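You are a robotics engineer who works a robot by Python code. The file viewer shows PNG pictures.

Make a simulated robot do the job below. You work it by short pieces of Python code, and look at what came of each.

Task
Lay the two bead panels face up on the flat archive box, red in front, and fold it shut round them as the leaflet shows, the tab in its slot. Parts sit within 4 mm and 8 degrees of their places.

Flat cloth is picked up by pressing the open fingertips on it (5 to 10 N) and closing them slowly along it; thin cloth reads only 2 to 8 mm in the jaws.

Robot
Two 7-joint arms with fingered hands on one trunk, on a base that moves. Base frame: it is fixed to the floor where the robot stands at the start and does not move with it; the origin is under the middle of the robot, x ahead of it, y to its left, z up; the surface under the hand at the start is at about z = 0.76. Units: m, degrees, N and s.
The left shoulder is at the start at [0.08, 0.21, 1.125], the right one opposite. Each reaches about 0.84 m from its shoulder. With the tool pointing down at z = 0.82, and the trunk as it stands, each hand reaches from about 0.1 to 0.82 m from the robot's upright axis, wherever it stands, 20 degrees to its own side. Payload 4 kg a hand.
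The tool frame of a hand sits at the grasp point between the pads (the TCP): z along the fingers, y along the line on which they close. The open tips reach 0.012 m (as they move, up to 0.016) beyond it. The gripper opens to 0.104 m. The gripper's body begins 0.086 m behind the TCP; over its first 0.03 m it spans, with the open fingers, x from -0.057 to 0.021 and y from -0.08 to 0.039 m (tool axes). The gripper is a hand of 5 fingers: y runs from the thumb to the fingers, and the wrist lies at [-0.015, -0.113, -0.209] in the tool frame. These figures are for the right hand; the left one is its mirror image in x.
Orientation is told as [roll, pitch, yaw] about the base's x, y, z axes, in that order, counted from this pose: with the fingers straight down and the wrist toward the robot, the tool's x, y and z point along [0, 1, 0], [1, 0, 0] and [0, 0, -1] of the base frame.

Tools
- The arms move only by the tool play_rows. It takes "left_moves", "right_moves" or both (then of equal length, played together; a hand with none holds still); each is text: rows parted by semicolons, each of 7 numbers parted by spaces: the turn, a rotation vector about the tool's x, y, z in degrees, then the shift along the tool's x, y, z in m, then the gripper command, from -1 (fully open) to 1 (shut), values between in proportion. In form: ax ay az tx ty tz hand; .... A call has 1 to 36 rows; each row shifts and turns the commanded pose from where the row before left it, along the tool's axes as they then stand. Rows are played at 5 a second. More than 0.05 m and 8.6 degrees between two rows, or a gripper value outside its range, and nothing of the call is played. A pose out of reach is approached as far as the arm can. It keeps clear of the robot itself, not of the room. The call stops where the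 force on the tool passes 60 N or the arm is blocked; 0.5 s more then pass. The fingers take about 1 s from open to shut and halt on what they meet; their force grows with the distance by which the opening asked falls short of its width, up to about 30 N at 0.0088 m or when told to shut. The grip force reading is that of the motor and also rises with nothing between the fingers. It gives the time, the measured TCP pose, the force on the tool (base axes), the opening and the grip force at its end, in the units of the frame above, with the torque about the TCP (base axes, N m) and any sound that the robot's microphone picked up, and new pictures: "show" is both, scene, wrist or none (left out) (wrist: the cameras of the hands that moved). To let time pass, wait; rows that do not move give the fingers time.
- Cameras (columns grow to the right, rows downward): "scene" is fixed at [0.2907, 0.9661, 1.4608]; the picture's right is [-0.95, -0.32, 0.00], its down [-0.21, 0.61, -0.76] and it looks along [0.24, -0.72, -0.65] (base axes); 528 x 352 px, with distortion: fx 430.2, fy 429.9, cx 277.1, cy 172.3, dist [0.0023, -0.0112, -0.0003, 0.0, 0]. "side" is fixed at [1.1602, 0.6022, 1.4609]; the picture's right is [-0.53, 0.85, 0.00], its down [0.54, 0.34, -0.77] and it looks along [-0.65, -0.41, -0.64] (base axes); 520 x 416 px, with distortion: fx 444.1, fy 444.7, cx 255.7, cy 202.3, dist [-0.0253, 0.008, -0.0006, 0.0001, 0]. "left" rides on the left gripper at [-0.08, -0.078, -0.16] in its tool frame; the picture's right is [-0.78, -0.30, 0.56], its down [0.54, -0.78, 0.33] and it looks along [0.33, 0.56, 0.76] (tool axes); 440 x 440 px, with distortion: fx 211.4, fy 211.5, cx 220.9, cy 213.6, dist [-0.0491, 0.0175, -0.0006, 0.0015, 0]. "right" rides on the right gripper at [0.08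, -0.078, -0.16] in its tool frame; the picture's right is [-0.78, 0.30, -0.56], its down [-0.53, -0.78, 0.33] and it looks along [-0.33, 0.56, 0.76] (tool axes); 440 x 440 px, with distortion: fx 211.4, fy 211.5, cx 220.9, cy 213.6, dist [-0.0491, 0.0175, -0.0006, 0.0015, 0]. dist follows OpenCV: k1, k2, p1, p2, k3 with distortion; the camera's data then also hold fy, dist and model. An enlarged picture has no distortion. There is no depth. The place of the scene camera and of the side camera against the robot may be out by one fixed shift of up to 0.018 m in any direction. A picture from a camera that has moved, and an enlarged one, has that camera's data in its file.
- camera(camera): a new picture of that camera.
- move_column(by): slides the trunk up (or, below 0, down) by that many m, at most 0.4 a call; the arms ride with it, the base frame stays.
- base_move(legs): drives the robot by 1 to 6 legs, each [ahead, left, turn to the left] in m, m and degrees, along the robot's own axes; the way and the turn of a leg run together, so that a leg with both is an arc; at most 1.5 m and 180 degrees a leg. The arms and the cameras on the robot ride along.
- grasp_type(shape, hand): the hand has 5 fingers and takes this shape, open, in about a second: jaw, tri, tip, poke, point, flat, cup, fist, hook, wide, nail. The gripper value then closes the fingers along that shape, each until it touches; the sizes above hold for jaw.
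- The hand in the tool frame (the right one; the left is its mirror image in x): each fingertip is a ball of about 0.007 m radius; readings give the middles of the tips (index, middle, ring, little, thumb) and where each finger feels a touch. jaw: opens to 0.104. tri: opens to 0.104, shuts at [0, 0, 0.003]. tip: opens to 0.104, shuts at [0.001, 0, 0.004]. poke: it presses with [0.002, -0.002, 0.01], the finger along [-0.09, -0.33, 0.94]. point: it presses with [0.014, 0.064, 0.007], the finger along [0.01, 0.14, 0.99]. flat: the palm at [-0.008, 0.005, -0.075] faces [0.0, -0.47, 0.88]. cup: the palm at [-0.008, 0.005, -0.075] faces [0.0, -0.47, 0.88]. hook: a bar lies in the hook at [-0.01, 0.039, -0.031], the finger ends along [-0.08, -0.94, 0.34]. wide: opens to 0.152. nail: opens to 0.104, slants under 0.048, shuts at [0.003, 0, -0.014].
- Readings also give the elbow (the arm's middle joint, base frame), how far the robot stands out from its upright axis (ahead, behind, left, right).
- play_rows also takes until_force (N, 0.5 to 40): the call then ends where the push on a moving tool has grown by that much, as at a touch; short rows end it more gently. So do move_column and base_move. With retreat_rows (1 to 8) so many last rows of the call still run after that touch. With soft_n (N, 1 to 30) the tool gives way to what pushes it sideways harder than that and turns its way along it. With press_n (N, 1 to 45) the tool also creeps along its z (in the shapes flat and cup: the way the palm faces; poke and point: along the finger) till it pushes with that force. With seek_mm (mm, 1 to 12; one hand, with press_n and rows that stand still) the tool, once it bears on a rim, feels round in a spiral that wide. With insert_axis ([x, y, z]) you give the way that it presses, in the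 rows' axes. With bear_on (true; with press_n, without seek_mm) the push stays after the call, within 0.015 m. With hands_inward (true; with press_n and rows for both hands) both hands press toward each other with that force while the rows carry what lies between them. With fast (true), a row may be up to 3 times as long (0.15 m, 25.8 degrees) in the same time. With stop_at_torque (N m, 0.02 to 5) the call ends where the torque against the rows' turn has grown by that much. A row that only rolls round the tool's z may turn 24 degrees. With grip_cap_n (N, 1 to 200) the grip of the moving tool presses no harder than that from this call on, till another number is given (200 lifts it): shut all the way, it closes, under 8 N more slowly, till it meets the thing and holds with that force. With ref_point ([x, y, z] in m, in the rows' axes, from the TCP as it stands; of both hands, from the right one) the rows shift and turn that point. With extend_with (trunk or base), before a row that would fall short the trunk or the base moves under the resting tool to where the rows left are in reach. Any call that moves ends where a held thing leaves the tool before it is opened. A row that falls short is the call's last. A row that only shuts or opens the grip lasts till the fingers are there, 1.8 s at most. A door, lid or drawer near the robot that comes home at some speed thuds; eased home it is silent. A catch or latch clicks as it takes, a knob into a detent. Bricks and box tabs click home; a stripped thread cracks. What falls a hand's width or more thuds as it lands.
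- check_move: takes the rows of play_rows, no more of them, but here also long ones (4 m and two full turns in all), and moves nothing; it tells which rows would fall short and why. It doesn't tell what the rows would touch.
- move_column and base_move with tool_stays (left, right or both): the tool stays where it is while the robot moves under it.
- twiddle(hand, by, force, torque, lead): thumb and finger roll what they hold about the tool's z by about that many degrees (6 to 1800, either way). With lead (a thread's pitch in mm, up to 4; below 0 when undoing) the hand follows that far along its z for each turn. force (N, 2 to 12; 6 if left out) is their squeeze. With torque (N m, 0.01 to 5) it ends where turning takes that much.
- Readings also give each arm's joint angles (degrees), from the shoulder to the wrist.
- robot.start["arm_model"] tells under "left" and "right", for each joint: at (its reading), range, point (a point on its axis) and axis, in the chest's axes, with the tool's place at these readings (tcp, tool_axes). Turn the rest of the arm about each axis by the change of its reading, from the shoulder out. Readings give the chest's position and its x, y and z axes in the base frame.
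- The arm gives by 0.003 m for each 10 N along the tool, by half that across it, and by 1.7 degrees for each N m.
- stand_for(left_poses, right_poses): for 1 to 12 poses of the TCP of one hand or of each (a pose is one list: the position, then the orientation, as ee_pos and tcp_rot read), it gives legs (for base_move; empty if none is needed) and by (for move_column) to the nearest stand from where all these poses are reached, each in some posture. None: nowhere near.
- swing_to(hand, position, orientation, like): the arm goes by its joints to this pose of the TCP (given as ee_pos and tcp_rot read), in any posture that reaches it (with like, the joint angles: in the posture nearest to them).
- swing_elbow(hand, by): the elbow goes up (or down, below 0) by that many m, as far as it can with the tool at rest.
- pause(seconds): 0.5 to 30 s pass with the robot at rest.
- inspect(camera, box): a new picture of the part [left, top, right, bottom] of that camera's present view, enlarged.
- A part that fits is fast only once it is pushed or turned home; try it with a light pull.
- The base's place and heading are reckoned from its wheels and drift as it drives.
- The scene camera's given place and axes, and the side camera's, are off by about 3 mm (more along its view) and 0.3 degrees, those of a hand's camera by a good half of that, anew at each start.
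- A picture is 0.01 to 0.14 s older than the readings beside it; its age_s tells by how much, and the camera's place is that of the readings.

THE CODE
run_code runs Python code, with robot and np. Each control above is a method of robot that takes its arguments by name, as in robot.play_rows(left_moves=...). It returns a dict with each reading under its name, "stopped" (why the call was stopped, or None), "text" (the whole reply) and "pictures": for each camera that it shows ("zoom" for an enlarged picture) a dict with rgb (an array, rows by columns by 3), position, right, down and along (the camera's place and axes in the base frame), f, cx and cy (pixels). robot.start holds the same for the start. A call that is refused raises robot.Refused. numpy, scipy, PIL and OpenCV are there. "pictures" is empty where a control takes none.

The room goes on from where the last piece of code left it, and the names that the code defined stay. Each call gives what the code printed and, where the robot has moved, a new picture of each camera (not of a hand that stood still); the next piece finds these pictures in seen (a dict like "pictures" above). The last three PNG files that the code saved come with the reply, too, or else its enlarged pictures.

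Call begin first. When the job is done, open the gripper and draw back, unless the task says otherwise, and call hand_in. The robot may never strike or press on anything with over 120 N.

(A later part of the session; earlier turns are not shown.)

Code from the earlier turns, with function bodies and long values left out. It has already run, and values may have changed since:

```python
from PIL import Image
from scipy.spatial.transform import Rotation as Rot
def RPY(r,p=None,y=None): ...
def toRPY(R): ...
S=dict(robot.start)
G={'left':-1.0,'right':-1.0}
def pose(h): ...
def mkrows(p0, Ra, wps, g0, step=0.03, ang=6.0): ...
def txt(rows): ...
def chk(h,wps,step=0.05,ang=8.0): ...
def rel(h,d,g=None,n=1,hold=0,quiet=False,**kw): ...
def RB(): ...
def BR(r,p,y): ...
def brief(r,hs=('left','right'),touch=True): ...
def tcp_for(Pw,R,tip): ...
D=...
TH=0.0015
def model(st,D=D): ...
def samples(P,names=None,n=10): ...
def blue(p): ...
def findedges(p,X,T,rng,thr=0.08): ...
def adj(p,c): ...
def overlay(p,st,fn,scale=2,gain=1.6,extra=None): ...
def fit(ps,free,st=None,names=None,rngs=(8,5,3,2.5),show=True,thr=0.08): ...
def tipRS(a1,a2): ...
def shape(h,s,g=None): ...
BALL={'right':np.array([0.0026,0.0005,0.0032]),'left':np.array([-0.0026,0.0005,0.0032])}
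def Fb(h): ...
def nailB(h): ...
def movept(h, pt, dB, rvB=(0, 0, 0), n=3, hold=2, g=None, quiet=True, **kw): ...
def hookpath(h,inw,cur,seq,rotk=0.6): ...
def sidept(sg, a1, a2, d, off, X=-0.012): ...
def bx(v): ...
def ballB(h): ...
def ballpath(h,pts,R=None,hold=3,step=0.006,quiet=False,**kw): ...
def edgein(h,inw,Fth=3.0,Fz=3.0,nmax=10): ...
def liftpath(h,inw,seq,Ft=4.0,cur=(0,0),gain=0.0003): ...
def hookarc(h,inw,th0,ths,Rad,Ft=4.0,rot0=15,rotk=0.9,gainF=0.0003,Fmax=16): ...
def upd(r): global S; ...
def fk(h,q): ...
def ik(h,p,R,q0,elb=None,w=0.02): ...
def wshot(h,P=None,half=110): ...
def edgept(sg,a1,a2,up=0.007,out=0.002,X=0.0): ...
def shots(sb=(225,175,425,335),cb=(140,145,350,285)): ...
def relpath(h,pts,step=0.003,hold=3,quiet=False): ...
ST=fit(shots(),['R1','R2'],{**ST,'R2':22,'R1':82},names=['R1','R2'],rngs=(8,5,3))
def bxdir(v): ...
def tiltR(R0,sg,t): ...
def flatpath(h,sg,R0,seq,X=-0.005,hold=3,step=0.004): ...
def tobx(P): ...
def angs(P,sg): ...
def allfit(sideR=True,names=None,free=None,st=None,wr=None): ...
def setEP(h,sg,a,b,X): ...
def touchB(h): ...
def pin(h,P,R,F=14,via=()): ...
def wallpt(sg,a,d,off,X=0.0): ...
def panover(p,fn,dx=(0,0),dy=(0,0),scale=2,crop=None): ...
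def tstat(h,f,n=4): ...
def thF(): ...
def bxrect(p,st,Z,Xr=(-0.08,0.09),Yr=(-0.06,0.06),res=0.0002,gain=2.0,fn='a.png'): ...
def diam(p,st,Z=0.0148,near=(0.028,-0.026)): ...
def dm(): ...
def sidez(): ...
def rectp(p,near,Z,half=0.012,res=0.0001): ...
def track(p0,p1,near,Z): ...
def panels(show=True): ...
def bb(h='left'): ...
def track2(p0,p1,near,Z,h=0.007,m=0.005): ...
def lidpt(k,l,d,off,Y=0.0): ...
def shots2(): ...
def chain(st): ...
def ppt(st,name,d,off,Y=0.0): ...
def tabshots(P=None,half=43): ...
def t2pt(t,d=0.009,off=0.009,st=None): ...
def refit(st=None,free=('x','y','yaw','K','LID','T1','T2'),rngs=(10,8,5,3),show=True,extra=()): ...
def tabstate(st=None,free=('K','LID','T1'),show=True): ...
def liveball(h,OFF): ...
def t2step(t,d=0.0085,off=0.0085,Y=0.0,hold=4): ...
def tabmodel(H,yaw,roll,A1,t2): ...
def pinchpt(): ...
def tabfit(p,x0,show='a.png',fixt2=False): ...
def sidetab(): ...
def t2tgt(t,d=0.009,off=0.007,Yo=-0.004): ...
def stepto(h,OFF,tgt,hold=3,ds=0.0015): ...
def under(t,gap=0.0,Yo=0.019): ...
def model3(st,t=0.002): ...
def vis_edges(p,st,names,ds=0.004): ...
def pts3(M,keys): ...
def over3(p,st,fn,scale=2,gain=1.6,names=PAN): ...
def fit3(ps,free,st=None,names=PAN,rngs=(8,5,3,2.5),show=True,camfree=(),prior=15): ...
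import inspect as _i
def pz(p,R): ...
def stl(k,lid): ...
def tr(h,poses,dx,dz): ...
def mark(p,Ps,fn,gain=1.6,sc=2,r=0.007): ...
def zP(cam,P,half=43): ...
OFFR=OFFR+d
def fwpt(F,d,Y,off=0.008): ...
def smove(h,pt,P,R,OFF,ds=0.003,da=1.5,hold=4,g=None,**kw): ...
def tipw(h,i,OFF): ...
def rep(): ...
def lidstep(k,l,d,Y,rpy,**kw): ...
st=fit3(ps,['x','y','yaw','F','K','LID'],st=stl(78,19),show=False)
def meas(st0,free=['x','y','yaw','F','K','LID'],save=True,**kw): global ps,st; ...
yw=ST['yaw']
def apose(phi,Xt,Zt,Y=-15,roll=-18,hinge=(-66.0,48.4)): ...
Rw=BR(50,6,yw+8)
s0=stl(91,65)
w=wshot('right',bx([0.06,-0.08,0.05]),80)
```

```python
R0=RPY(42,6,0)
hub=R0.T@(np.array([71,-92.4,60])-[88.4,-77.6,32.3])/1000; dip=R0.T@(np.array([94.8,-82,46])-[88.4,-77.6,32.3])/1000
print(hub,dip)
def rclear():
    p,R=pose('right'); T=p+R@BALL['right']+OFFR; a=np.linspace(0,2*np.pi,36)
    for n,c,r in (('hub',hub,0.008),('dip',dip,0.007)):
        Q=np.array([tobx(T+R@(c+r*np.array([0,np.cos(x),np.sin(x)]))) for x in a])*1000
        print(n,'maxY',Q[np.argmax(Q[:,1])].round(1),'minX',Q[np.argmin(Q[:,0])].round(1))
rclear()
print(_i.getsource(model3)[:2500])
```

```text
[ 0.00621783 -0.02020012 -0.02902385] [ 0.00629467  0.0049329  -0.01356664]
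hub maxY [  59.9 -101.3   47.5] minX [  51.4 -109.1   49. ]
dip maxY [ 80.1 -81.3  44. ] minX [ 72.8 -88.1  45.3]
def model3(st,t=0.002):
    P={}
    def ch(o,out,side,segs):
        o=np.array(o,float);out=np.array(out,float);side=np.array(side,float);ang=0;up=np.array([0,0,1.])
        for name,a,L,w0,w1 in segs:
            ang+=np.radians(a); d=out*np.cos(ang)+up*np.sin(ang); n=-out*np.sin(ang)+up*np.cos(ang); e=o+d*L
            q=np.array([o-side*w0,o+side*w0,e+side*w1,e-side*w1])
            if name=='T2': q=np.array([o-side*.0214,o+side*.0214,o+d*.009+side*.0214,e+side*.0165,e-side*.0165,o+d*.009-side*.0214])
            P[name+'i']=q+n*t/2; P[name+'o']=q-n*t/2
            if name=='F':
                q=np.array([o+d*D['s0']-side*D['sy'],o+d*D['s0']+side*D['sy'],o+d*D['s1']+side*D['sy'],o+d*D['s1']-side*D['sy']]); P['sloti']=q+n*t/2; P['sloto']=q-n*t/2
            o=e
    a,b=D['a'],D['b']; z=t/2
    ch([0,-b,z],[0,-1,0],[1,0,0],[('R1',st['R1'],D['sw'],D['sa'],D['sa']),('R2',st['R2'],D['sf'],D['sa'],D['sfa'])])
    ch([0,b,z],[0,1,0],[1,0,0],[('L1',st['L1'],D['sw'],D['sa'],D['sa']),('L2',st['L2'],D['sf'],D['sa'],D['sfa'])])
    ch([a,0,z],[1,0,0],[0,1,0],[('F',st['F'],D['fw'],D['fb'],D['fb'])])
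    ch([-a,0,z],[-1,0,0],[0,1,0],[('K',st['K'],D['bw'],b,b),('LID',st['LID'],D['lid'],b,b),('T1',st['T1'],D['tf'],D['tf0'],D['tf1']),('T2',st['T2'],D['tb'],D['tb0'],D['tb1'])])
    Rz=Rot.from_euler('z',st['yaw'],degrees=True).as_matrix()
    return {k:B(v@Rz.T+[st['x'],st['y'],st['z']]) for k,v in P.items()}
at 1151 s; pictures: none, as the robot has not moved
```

```python
def lturn(deg,dT=(0,0,0),n=None,hold=4):
    pt=np.array(S['left_fingertips'][4]); rv=RB().T@bxdir([0,1,0])*deg
    n=n or max(3,int(abs(deg)/0.8))
    movept('left',pt,RB().T@bxdir(dT),rv,n=n,hold=hold); rep(); print(S['left_width'],S['left_grasp_force'],S.get('left_touch'))
lturn(4.5)
lturn(4.5)
s0=dict(ST); s0['LID']=76
meas(s0,free=['x','y','yaw','F','K','LID','T1'])
w=wshot('right',bx([0.07,-0.02,0.05]),60); Image.fromarray(np.clip(w['rgb']*1.5,0,255).astype(np.uint8)).resize((880,880)).save('c.png')
def tabinfo(s):
    c=chain(s); o,u,nn,A=c['T2']; print('T1 hinge',(c['T1'][0]*1000).round(1),'tab root',(o*1000).round(1),'tab tip',((o+u*D['tb'])*1000).round(1),'wall top',(np.array([D['a']+D['fw']*np.cos(np.radians(s['F'])),TH+D['fw']*np.sin(np.radians(s['F']))])*1000).round(1))
tabinfo(st)
```

```text
t 1153.4 Lidx [ -1.9 -22.1  75.3] Lth [-76.2 -17.1  43.2] FL [-0.86 -0.1   0.35] | R [ 74.4 -75.2  39.2] FR [ 0.85 -0.03  0.19]
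0.0683 0.6 [[0.0054, 0.0451, 0.011], None, None, None, [0.0012, -0.0334, 0.0075]]
t 1155.3 Lidx [ -0.2 -27.2  71. ] Lth [-75.7 -17.7  43.3] FL [-1.86  0.32  0.79] | R [ 74.4 -75.1  39.2] FR [ 1.08 -0.41  0.15]
0.0681 0.9 [[0.0049, 0.0454, 0.011], None, None, None, [0.0011, -0.0342, 0.0062]]
{'x': 13.2, 'y': -27.4, 'z': 0.0, 'yaw': 3.2, 'R1': 87.4, 'R2': 82.9, 'L1': 89.7, 'L2': 85.3, 'F': 86.1, 'K': 90.6, 'LID': 74.1, 'T1': 54.5, 'T2': 97.4} med 0.67
T1 hinge [65.2  0.  84.1] tab root [85.4  0.  67.7] tab tip [75.2  0.  58. ] wall top [68.3 45.9]
at 1155 s; pictures: scene, left, side, a.png, b.png, c.png
```

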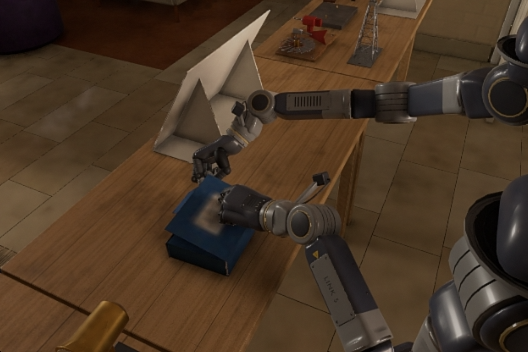

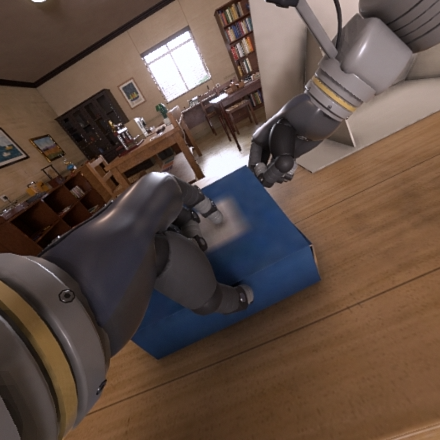

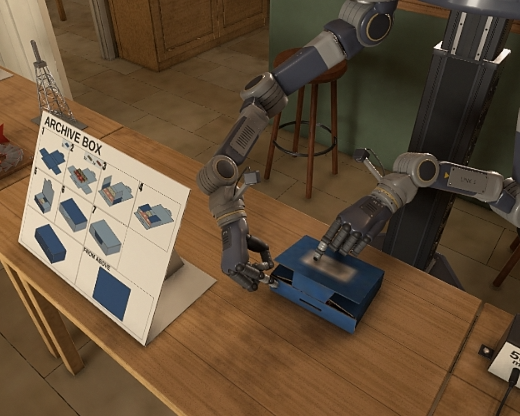

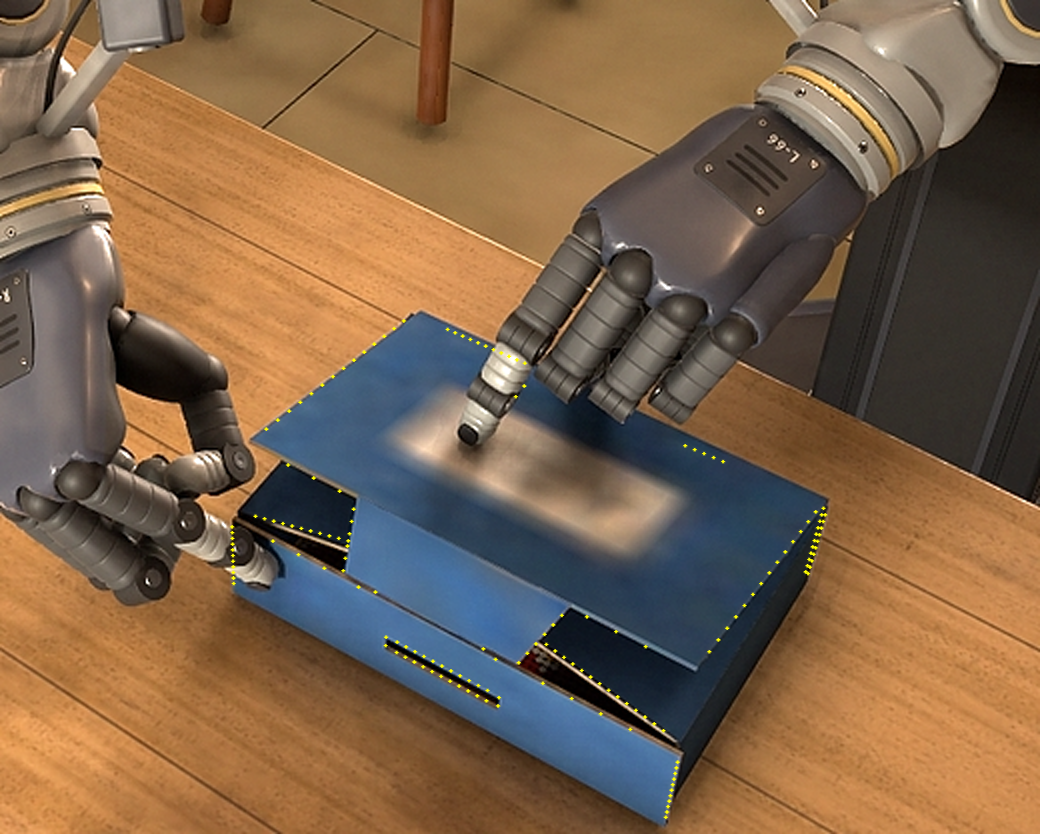

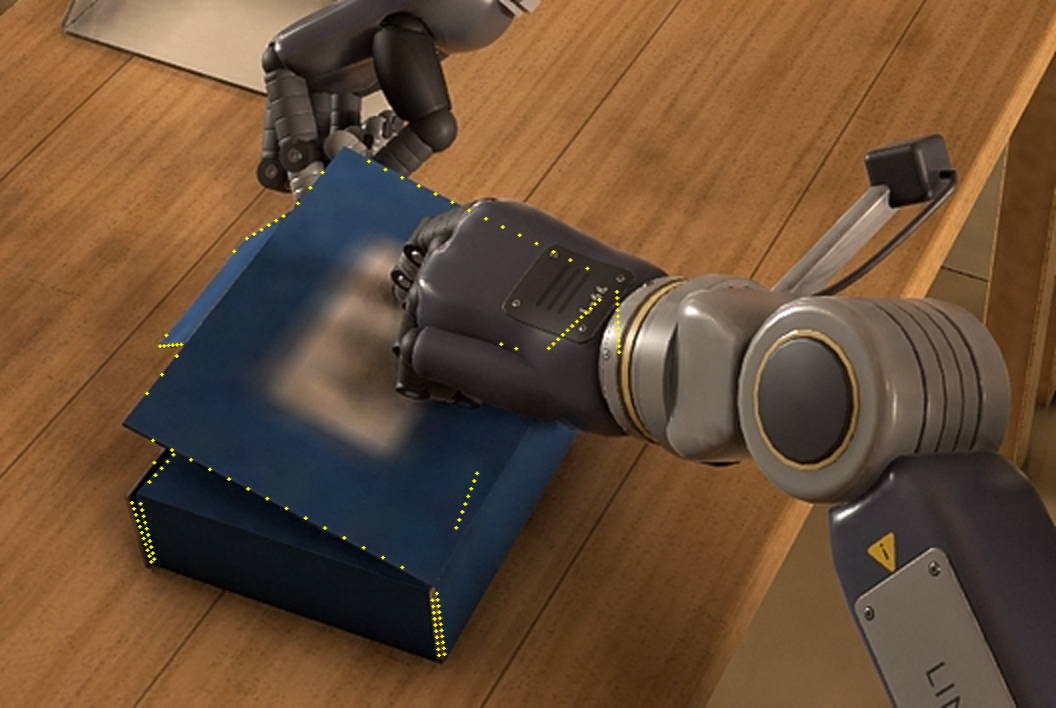

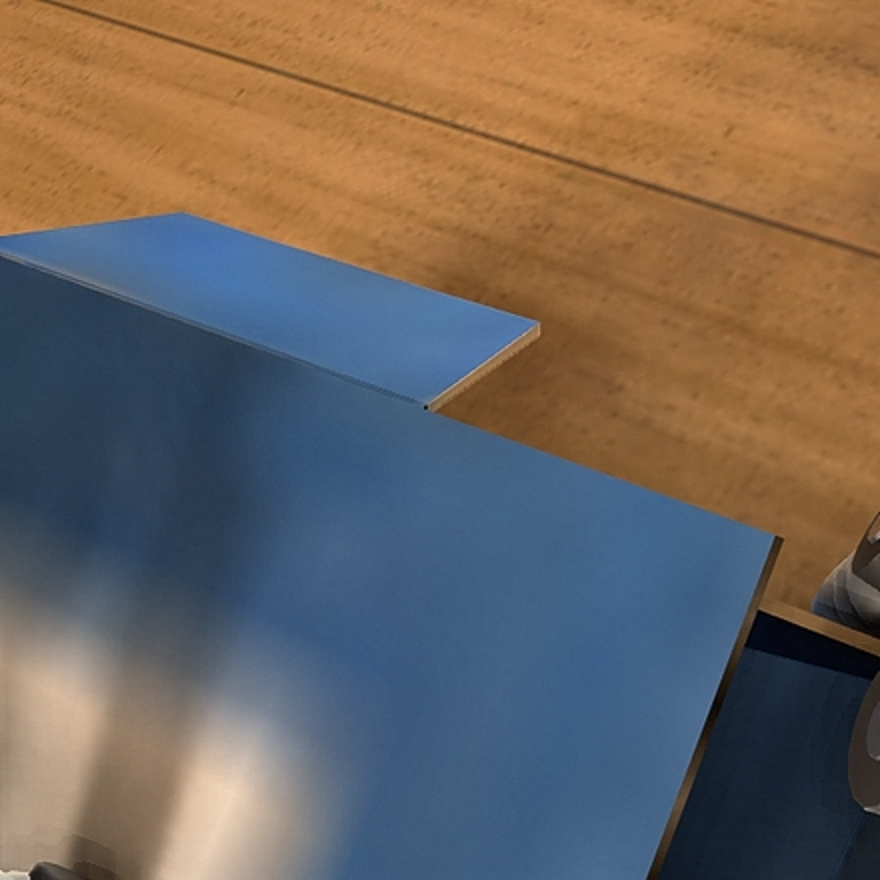

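```python
ST.update({k:st[k] for k in ('x','y','yaw','F','K','LID','T1')})
brief(S)
rel('right',bxdir([-0.0015,0,-0.002]),n=3,hold=3,quiet=True); rep()
rel('left',bxdir([0.0005,0,-0.006]),n=6,hold=4,quiet=True); rep(); print(S['left_width'],S['left_grasp_force'],S.get('left_touch'))
s0=dict(ST); s0['LID']=79
meas(s0,free=['x','y','yaw','F','K','LID','T1']); tabinfo(st); brief(S)
```

```text
t=1155.3 stop=
 left B=[-26.7, -53.7, 60.7] rot=[-15.1, -26.7, -2.1] F=[-1.86, 0.32, 0.79] w=0.0681 g=0.9 elb=[0.2, 0.69, 0.83]
   touch(B) [[18.9, -47.2, 69.9], None, None, None, [-56.5, -47.9, 43.8]]
 right B=[87.4, -104.1, 35.4] rot=[49.9, 6.1, 12.9] F=[1.08, -0.41, 0.15] w=0.0002 g=0.1 elb=[0.3, 0.08, 0.96]
   touch(B) [[82.9, -100.3, 38.7], None, None, None, None]
  stops so far: 1
t 1156.6 Lidx [ -0.1 -26.5  71. ] Lth [-75.6 -17.4  43.3] FL [-1.53  0.22  0.61] | R [ 74.3 -76.6  35. ] FR [0.76 0.39 0.14]
t 1158.7 Lidx [ -0.4 -30.4  64.6] Lth [-74.2 -21.3  37.3] FL [-0.64  0.42  1.14] | R [ 74.3 -76.6  35. ] FR [1.13 0.11 0.06]
0.0677 0.6 [[0.0038, 0.0424, 0.0107], None, None, None, [0.0013, -0.0326, 0.0064]]
{'x': 13.3, 'y': -27.5, 'z': 0.0, 'yaw': 3.1, 'R1': 87.4, 'R2': 82.9, 'L1': 89.7, 'L2': 85.3, 'F': 87.0, 'K': 90.6, 'LID': 77.8, 'T1': 54.5, 'T2': 97.4} med 0.64
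T1 hinge [67.3  0.  75.4] tab root [86.4  0.  57.7] tab tip [75.6  0.  48.7] wall top [67.7 46. ]
t=1158.7 stop=
 left B=[-26.8, -57.6, 54.3] rot=[-15.2, -26.7, -2.1] F=[-0.64, 0.42, 1.14] w=0.0677 g=0.6 elb=[0.2, 0.69, 0.82]
   touch(B) [[16.0, -52.1, 62.2], None, None, None, [-55.1, -51.6, 37.9]]
 right B=[87.1, -106.6, 31.2] rot=[49.9, 6.1, 12.9] F=[1.13, 0.11, 0.06] w=0.0002 g=0.0 elb=[0.3, 0.08, 0.96]
   touch(B) [[82.8, -102.6, 33.7], None, None, None, None]
  stops so far: 1
at 1159 s; pictures: scene, left, side, a.png, b.png
```

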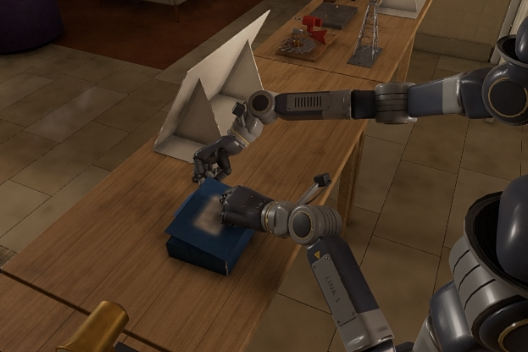

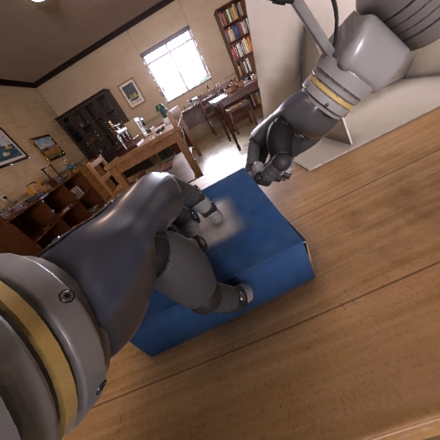

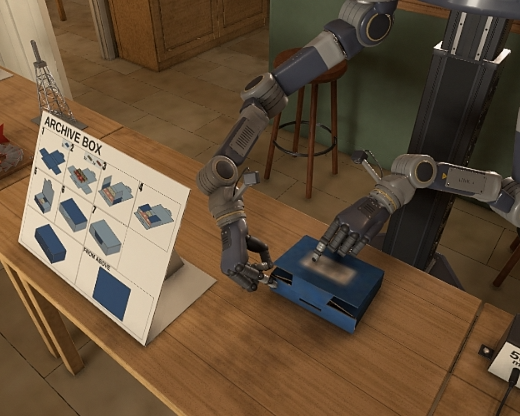

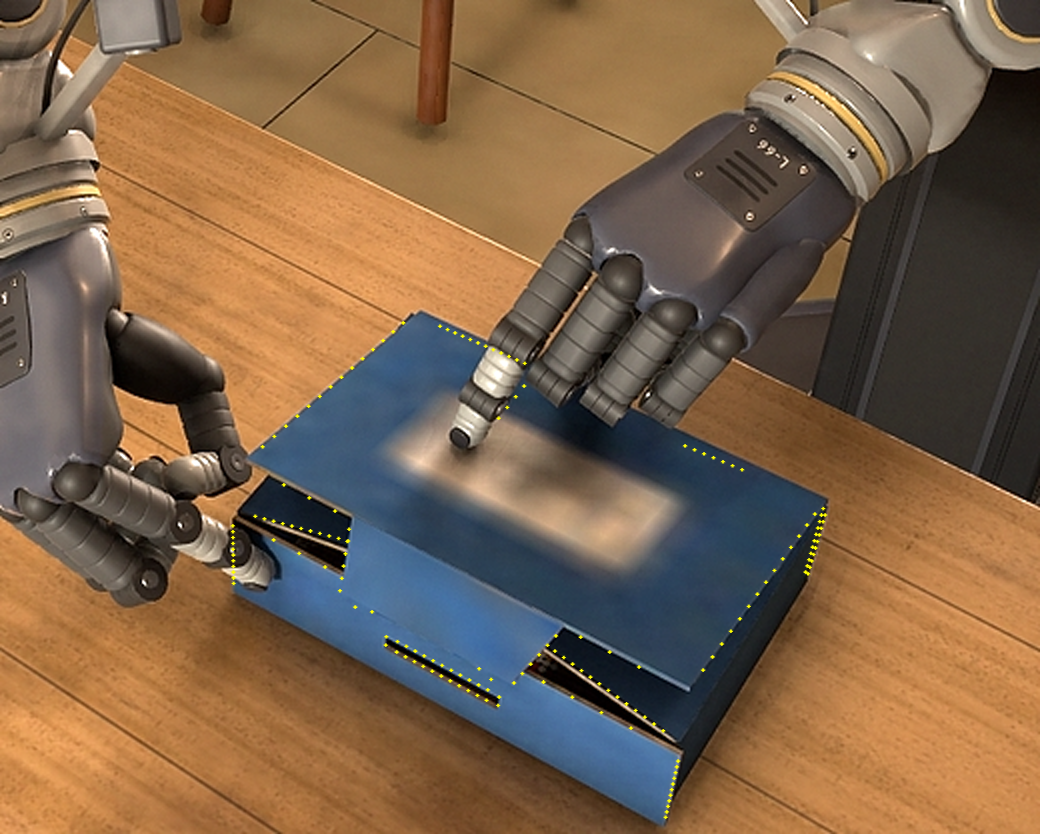

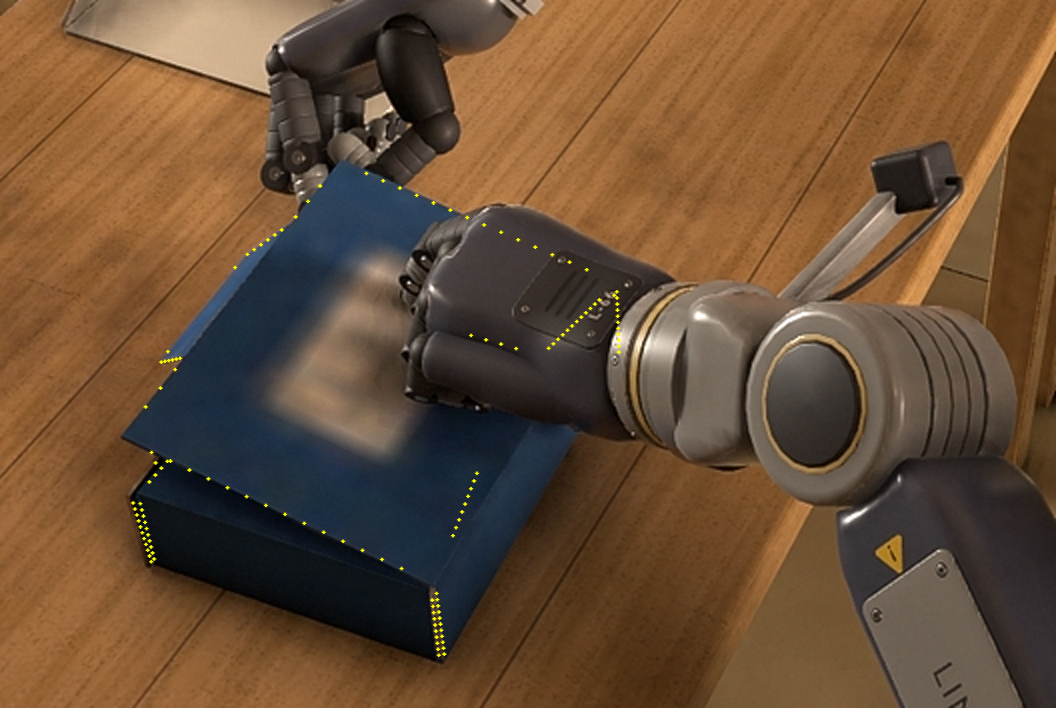

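```python
print(bxdir([0,1,0]),bxdir([0.,0,-0.006]),bxdir([1,0,0]))
```

```text
[0.04860988 0.99881784 0.        ] [ 0.     0.    -0.006] [ 0.99881784 -0.04860988  0.        ]
at 1159 s; pictures: none, as the robot has not moved
```

```python
p,R=pose('left'); pt=np.array(S['left_fingertips'][4]); P0=p+R@pt
R1=Rot.from_rotvec(bxdir([0,1,0])*np.radians(8)).as_matrix()@R
r=chk('left',[(P0-R1@pt,R1,None)]); print(toRPY(RB().T@R1), P0, P0+R1@(np.array(S['left_fingertips'][0])-pt))
print(S['left_joint angles'],S['left_elbow'],S['left_moment'],S['chest position'],S['chest axes'],S['robot x, y, heading'])
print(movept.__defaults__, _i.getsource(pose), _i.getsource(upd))
q=np.array(S['left_joint angles']); print(ik('left',P0-R1@pt,R1,q)[:3])
```

```text
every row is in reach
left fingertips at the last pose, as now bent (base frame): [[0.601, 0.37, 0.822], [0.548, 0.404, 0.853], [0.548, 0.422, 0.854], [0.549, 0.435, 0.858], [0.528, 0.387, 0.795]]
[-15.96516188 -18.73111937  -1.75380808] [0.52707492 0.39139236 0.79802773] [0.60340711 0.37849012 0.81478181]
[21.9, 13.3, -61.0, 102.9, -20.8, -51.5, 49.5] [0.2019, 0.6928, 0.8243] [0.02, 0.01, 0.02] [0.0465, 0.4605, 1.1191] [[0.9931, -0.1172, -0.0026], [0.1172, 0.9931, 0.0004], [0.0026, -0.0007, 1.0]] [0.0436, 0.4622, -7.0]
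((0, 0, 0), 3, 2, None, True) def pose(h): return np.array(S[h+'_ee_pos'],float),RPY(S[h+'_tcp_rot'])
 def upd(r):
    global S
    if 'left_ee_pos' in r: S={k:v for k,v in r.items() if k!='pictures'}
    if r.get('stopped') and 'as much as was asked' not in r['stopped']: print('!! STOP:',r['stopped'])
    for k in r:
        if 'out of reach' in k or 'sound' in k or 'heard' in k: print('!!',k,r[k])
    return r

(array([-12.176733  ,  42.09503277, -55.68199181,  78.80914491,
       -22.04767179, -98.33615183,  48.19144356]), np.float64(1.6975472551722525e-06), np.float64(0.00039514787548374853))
at 1159 s; pictures: scene, side
```

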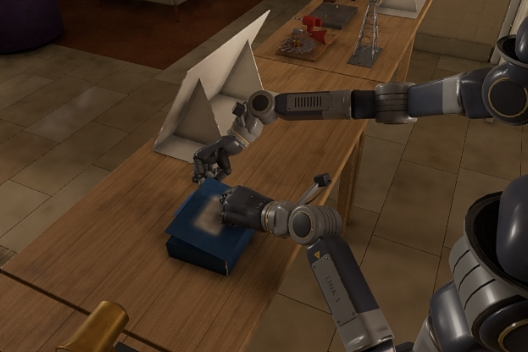

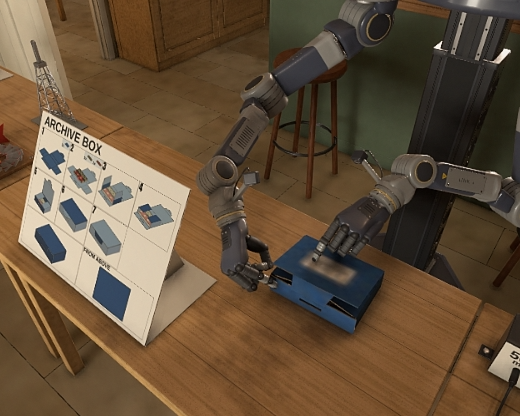

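```python
p,R=pose('left'); F_=np.array(S['left_fingertips'])
for row in ([0,0,0,0,0,0],[8,0,0,0,0,0],[0,8,0,0,0,0],[0,0,8,0,0,0],[0,0,0,0,0,0.04]):
    r=robot.check_move(left_moves=txt([row+[G['left']]])); print(row,r['text'].split('frame):')[-1])
    R1=R@Rot.from_rotvec(np.radians(row[:3])).as_matrix(); print('     mine    ',(p+R@np.array(row[3:])+F_@R1.T).round(3).tolist())
print(mkrows(p,R,[(P0-Rot.from_rotvec(bxdir([0,1,0])*np.radians(8)).as_matrix()@R@pt,Rot.from_rotvec(bxdir([0,1,0])*np.radians(8)).as_matrix()@R,None)],G['left'],0.05,8))
print(R,np.linalg.det(R))
```

```text
[0, 0, 0, 0, 0, 0]  [[0.599, 0.377, 0.83], [0.541, 0.408, 0.854], [0.539, 0.426, 0.855], [0.538, 0.438, 0.858], [0.528, 0.387, 0.795]]
     mine     [[0.6, 0.379, 0.825], [0.538, 0.373, 0.857], [0.532, 0.385, 0.869], [0.529, 0.393, 0.879], [0.527, 0.391, 0.798]]
[8, 0, 0, 0, 0, 0]  [[0.6, 0.376, 0.825], [0.547, 0.407, 0.857], [0.546, 0.425, 0.858], [0.546, 0.437, 0.862], [0.526, 0.389, 0.8]]
     mine     [[0.602, 0.381, 0.82], [0.545, 0.372, 0.86], [0.539, 0.384, 0.872], [0.537, 0.391, 0.882], [0.525, 0.389, 0.802]]
[0, 8, 0, 0, 0, 0]  [[0.599, 0.378, 0.83], [0.539, 0.402, 0.856], [0.536, 0.419, 0.859], [0.534, 0.431, 0.864], [0.528, 0.388, 0.795]]
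     mine     [[0.6, 0.379, 0.826], [0.538, 0.366, 0.855], [0.531, 0.377, 0.868], [0.528, 0.383, 0.879], [0.527, 0.392, 0.798]]
[0, 0, 8, 0, 0, 0]  [[0.597, 0.372, 0.831], [0.542, 0.408, 0.854], [0.543, 0.426, 0.856], [0.543, 0.438, 0.86], [0.53, 0.392, 0.794]]
     mine     [[0.6, 0.374, 0.823], [0.539, 0.373, 0.858], [0.535, 0.385, 0.87], [0.534, 0.392, 0.881], [0.527, 0.396, 0.8]]
[0, 0, 0, 0, 0, 0.04]  [[0.615, 0.365, 0.796], [0.556, 0.395, 0.819], [0.555, 0.413, 0.82], [0.554, 0.426, 0.823], [0.544, 0.375, 0.761]]
     mine     [[0.616, 0.395, 0.792], [0.554, 0.389, 0.824], [0.548, 0.401, 0.836], [0.545, 0.409, 0.846], [0.543, 0.407, 0.765]]
[[np.float64(7.204181436646277), np.float64(-0.8971918846284695), np.float64(3.360776182675358), np.float64(-0.002238550296308728), np.float64(2.872523127933702e-05), np.float64(0.00480623928999524), -0.4423076923076923]]
[[-0.01307502  0.92089908  0.38958174]
 [ 0.90222483 -0.15709949  0.4016343 ]
 [ 0.43106775  0.3567417  -0.82880393]] 0.9999999999999993
at 1159 s; pictures: scene, side
```

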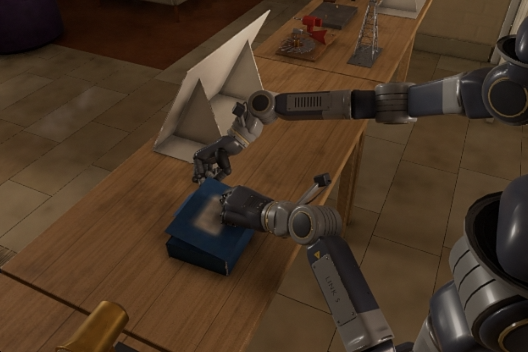

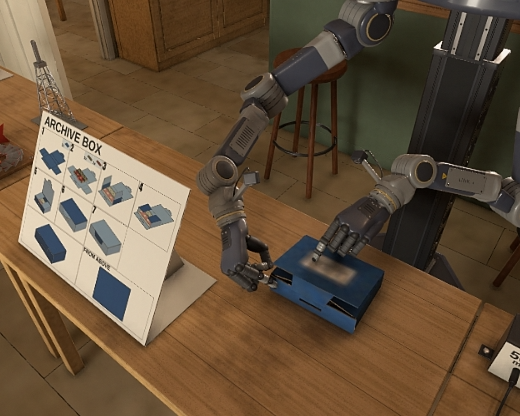

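```python
R0=np.array([[0,1,0],[1,0,0],[0,0,-1.]])
p,R=pose('left'); print((p+np.array(S['left_fingertips'])@R.T).round(3).tolist())
ST.update({k:st[k] for k in ('x','y','yaw','F','K','LID','T1')})
rep(); brief(S); rclear()
```

```text
[[0.599, 0.377, 0.829], [0.541, 0.408, 0.853], [0.539, 0.426, 0.854], [0.539, 0.439, 0.856], [0.528, 0.388, 0.794]]
t 1158.7 Lidx [ -2.  -32.1  68.7] Lth [-72.6 -24.8  33.6] FL [-0.64  0.42  1.14] | R [ 74.  -75.9  32.5] FR [1.13 0.11 0.06]
t=1158.7 stop=
 left B=[-26.8, -57.6, 54.3] rot=[-15.2, -26.7, -2.0] F=[-0.64, 0.42, 1.14] w=0.0677 g=0.6 elb=[0.2, 0.69, 0.82]
   touch(B) [[16.2, -58.3, 63.2], None, None, None, [-53.0, -57.1, 33.8]]
 right B=[87.1, -106.6, 31.2] rot=[49.9, 6.1, 13.0] F=[1.13, 0.11, 0.06] w=0.0002 g=0.0 elb=[0.3, 0.08, 0.96]
   touch(B) [[82.6, -102.4, 29.4], None, None, None, None]
  stops so far: 1
hub maxY [ 55.3 -91.8  52.7] minX [ 47.9 -97.6  57.4]
dip maxY [ 76.9 -76.8  40.8] minX [ 70.4 -81.8  44.9]
at 1159 s; pictures: none, as the robot has not moved
```

```python
lturn(3.5,dT=(0.0005,0,0))
lturn(3.5,dT=(0.0003,0,0))
s0=dict(ST); s0['LID']=85.5
meas(s0,free=['x','y','yaw','F','K','LID','T1']); tabinfo(st); brief(S)
w=wshot('right',bx([0.07,-0.06,0.045]),50); Image.fromarray(np.clip(w['rgb']*1.5,0,255).astype(np.uint8)).resize((880,880)).save('c.png')
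```

```text
t 1160.4 Lidx [  1.7 -32.3  63.4] Lth [-72.7 -24.8  32.6] FL [-1.21  0.02  0.96] | R [ 74.  -76.   32.6] FR [1.28 0.13 0.11]
0.0681 0.3 [[0.004, 0.0432, 0.0114], None, None, None, [0.0013, -0.0341, 0.0054]]
t 1162.1 Lidx [  2.2 -31.2  61.2] Lth [-74.4 -24.9  34.2] FL [-0.89  0.05  0.88] | R [ 74.  -76.   32.5] FR [ 0.94 -0.03 -0.01]
0.0681 0.2 [[0.0029, 0.0415, 0.0114], None, None, None, [0.0013, -0.0342, 0.0056]]
{'x': 10.7, 'y': -27.2, 'z': 0.0, 'yaw': 3.0, 'R1': 87.4, 'R2': 82.9, 'L1': 89.7, 'L2': 85.3, 'F': 84.1, 'K': 93.2, 'LID': 82.6, 'T1': 55.1, 'T2': 97.4} med 0.54
T1 hinge [71.8  0.  58.2] tab root [88.2  0.  38.1] tab tip [76.3  0.  30.7] wall top [69.9 45.8]
t=1162.1 stop=
 left B=[-24.2, -56.6, 51.4] rot=[-15.7, -20.0, -1.7] F=[-0.89, 0.05, 0.88] w=0.0681 g=0.2 elb=[0.23, 0.7, 0.83]
   touch(B) [[18.8, -58.2, 54.5], None, None, None, [-54.3, -56.0, 34.3]]
 right B=[87.1, -106.7, 31.2] rot=[49.9, 6.1, 13.0] F=[0.94, -0.03, -0.01] w=0.0002 g=0.0 elb=[0.3, 0.08, 0.96]
   touch(B) [[82.6, -102.5, 30.4], None, None, None, None]
  stops so far: 1
at 1162 s; pictures: scene, left, side, a.png, b.png, c.png
```

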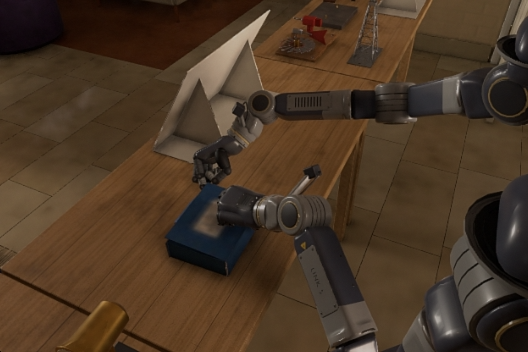

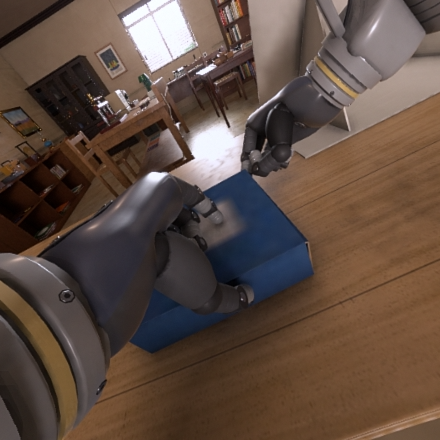

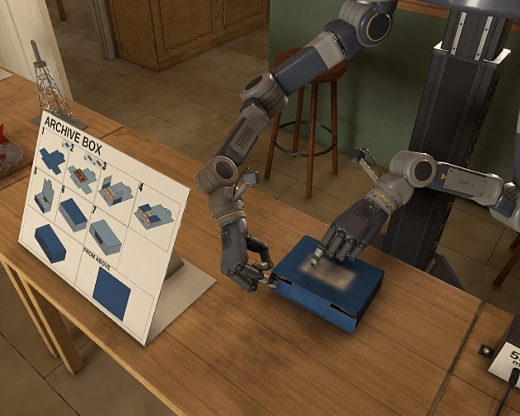

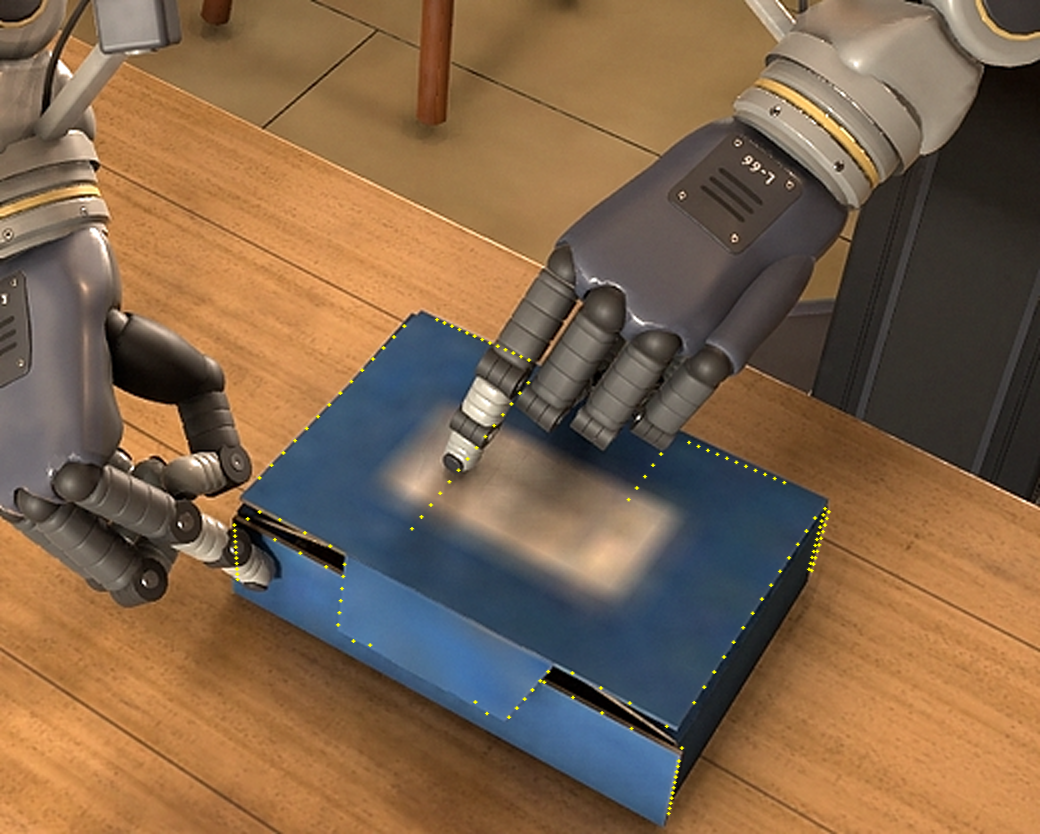

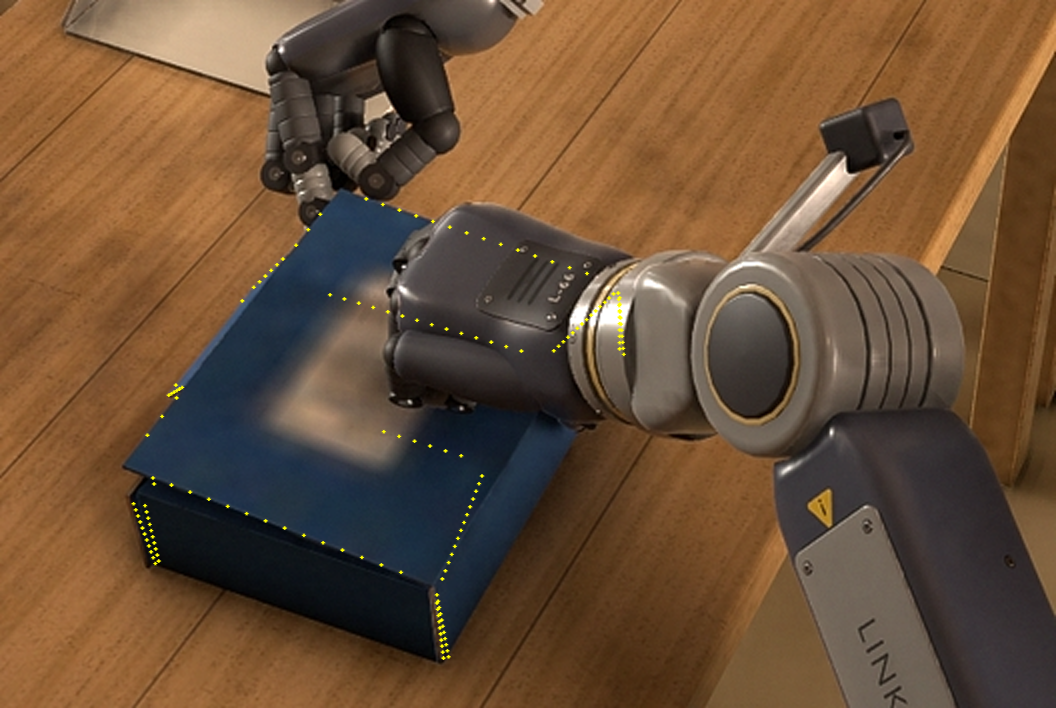

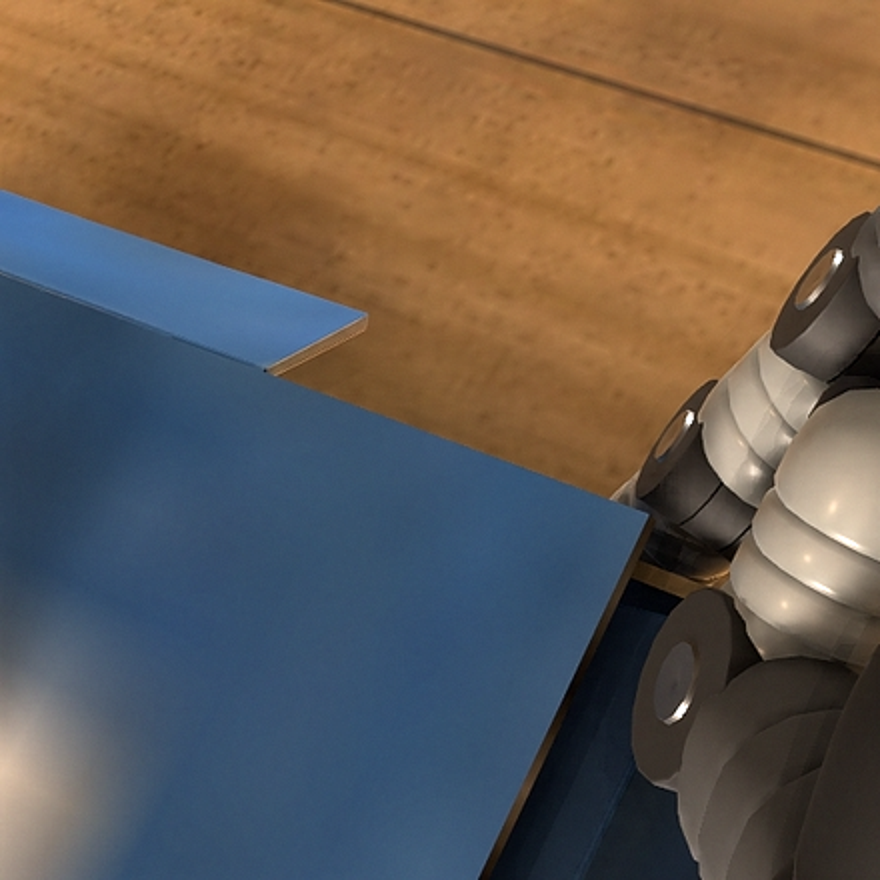

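```python
lturn(2.0,dT=(0.0003,0,0))
lturn(1.5,dT=(0.0003,0,0))
s0=dict(ST); s0['LID']=89; s0['K']=90.6
meas(s0,free=['x','y','yaw','F','LID','T1']); tabinfo(st); brief(S)
w=wshot('right',bx([0.07,-0.06,0.045]),50); Image.fromarray(np.clip(w['rgb']*1.5,0,255).astype(np.uint8)).resize((880,880)).save('c.png')
```

```text
t 1163.6 Lidx [  3.9 -32.7  57.1] Lth [-74.9 -25.1  33.2] FL [-1.58 -0.16  1.01] | R [ 73.9 -76.   32.5] FR [ 0.98 -0.18  0.02]
0.0684 0.8 [[0.0033, 0.0417, 0.0109], None, None, None, [0.0012, -0.0335, 0.0054]]
t 1165.1 Lidx [  4.6 -31.3  55.7] Lth [-74.7 -23.7  33.7] FL [-1.52  0.36  1.04] | R [ 74.  -75.9  32.6] FR [ 0.92 -0.19 -0.24]
0.0683 0.2 [[0.0021, 0.0428, 0.011], None, None, None, [0.0007, -0.0343, 0.0042]]
{'x': 13.5, 'y': -26.9, 'z': 0.0, 'yaw': 2.8, 'R1': 87.4, 'R2': 82.9, 'L1': 89.7, 'L2': 85.3, 'F': 87.1, 'K': 90.6, 'LID': 88.9, 'T1': 56.5, 'T2': 97.4} med 0.96
T1 hinge [70.1  0.  49.7] tab root [84.6  0.  28.1] tab tip [72.   0.  21.8] wall top [67.6 46. ]
t=1165.1 stop=
 left B=[-22.4, -56.6, 48.4] rot=[-16.1, -16.3, -1.6] F=[-1.52, 0.36, 1.04] w=0.0683 g=0.2 elb=[0.25, 0.7, 0.84]
   touch(B) [[21.8, -58.9, 49.7], None, None, None, [-54.1, -56.2, 34.7]]
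 right B=[87.1, -106.6, 31.3] rot=[49.8, 6.1, 13.2] F=[0.92, -0.19, -0.24] w=0.0002 g=0.2 elb=[0.3, 0.08, 0.96]
   touch(B) [[82.7, -102.4, 30.2], None, None, None, None]
  stops so far: 1
at 1165 s; pictures: scene, left, side, a.png, b.png, c.png
```

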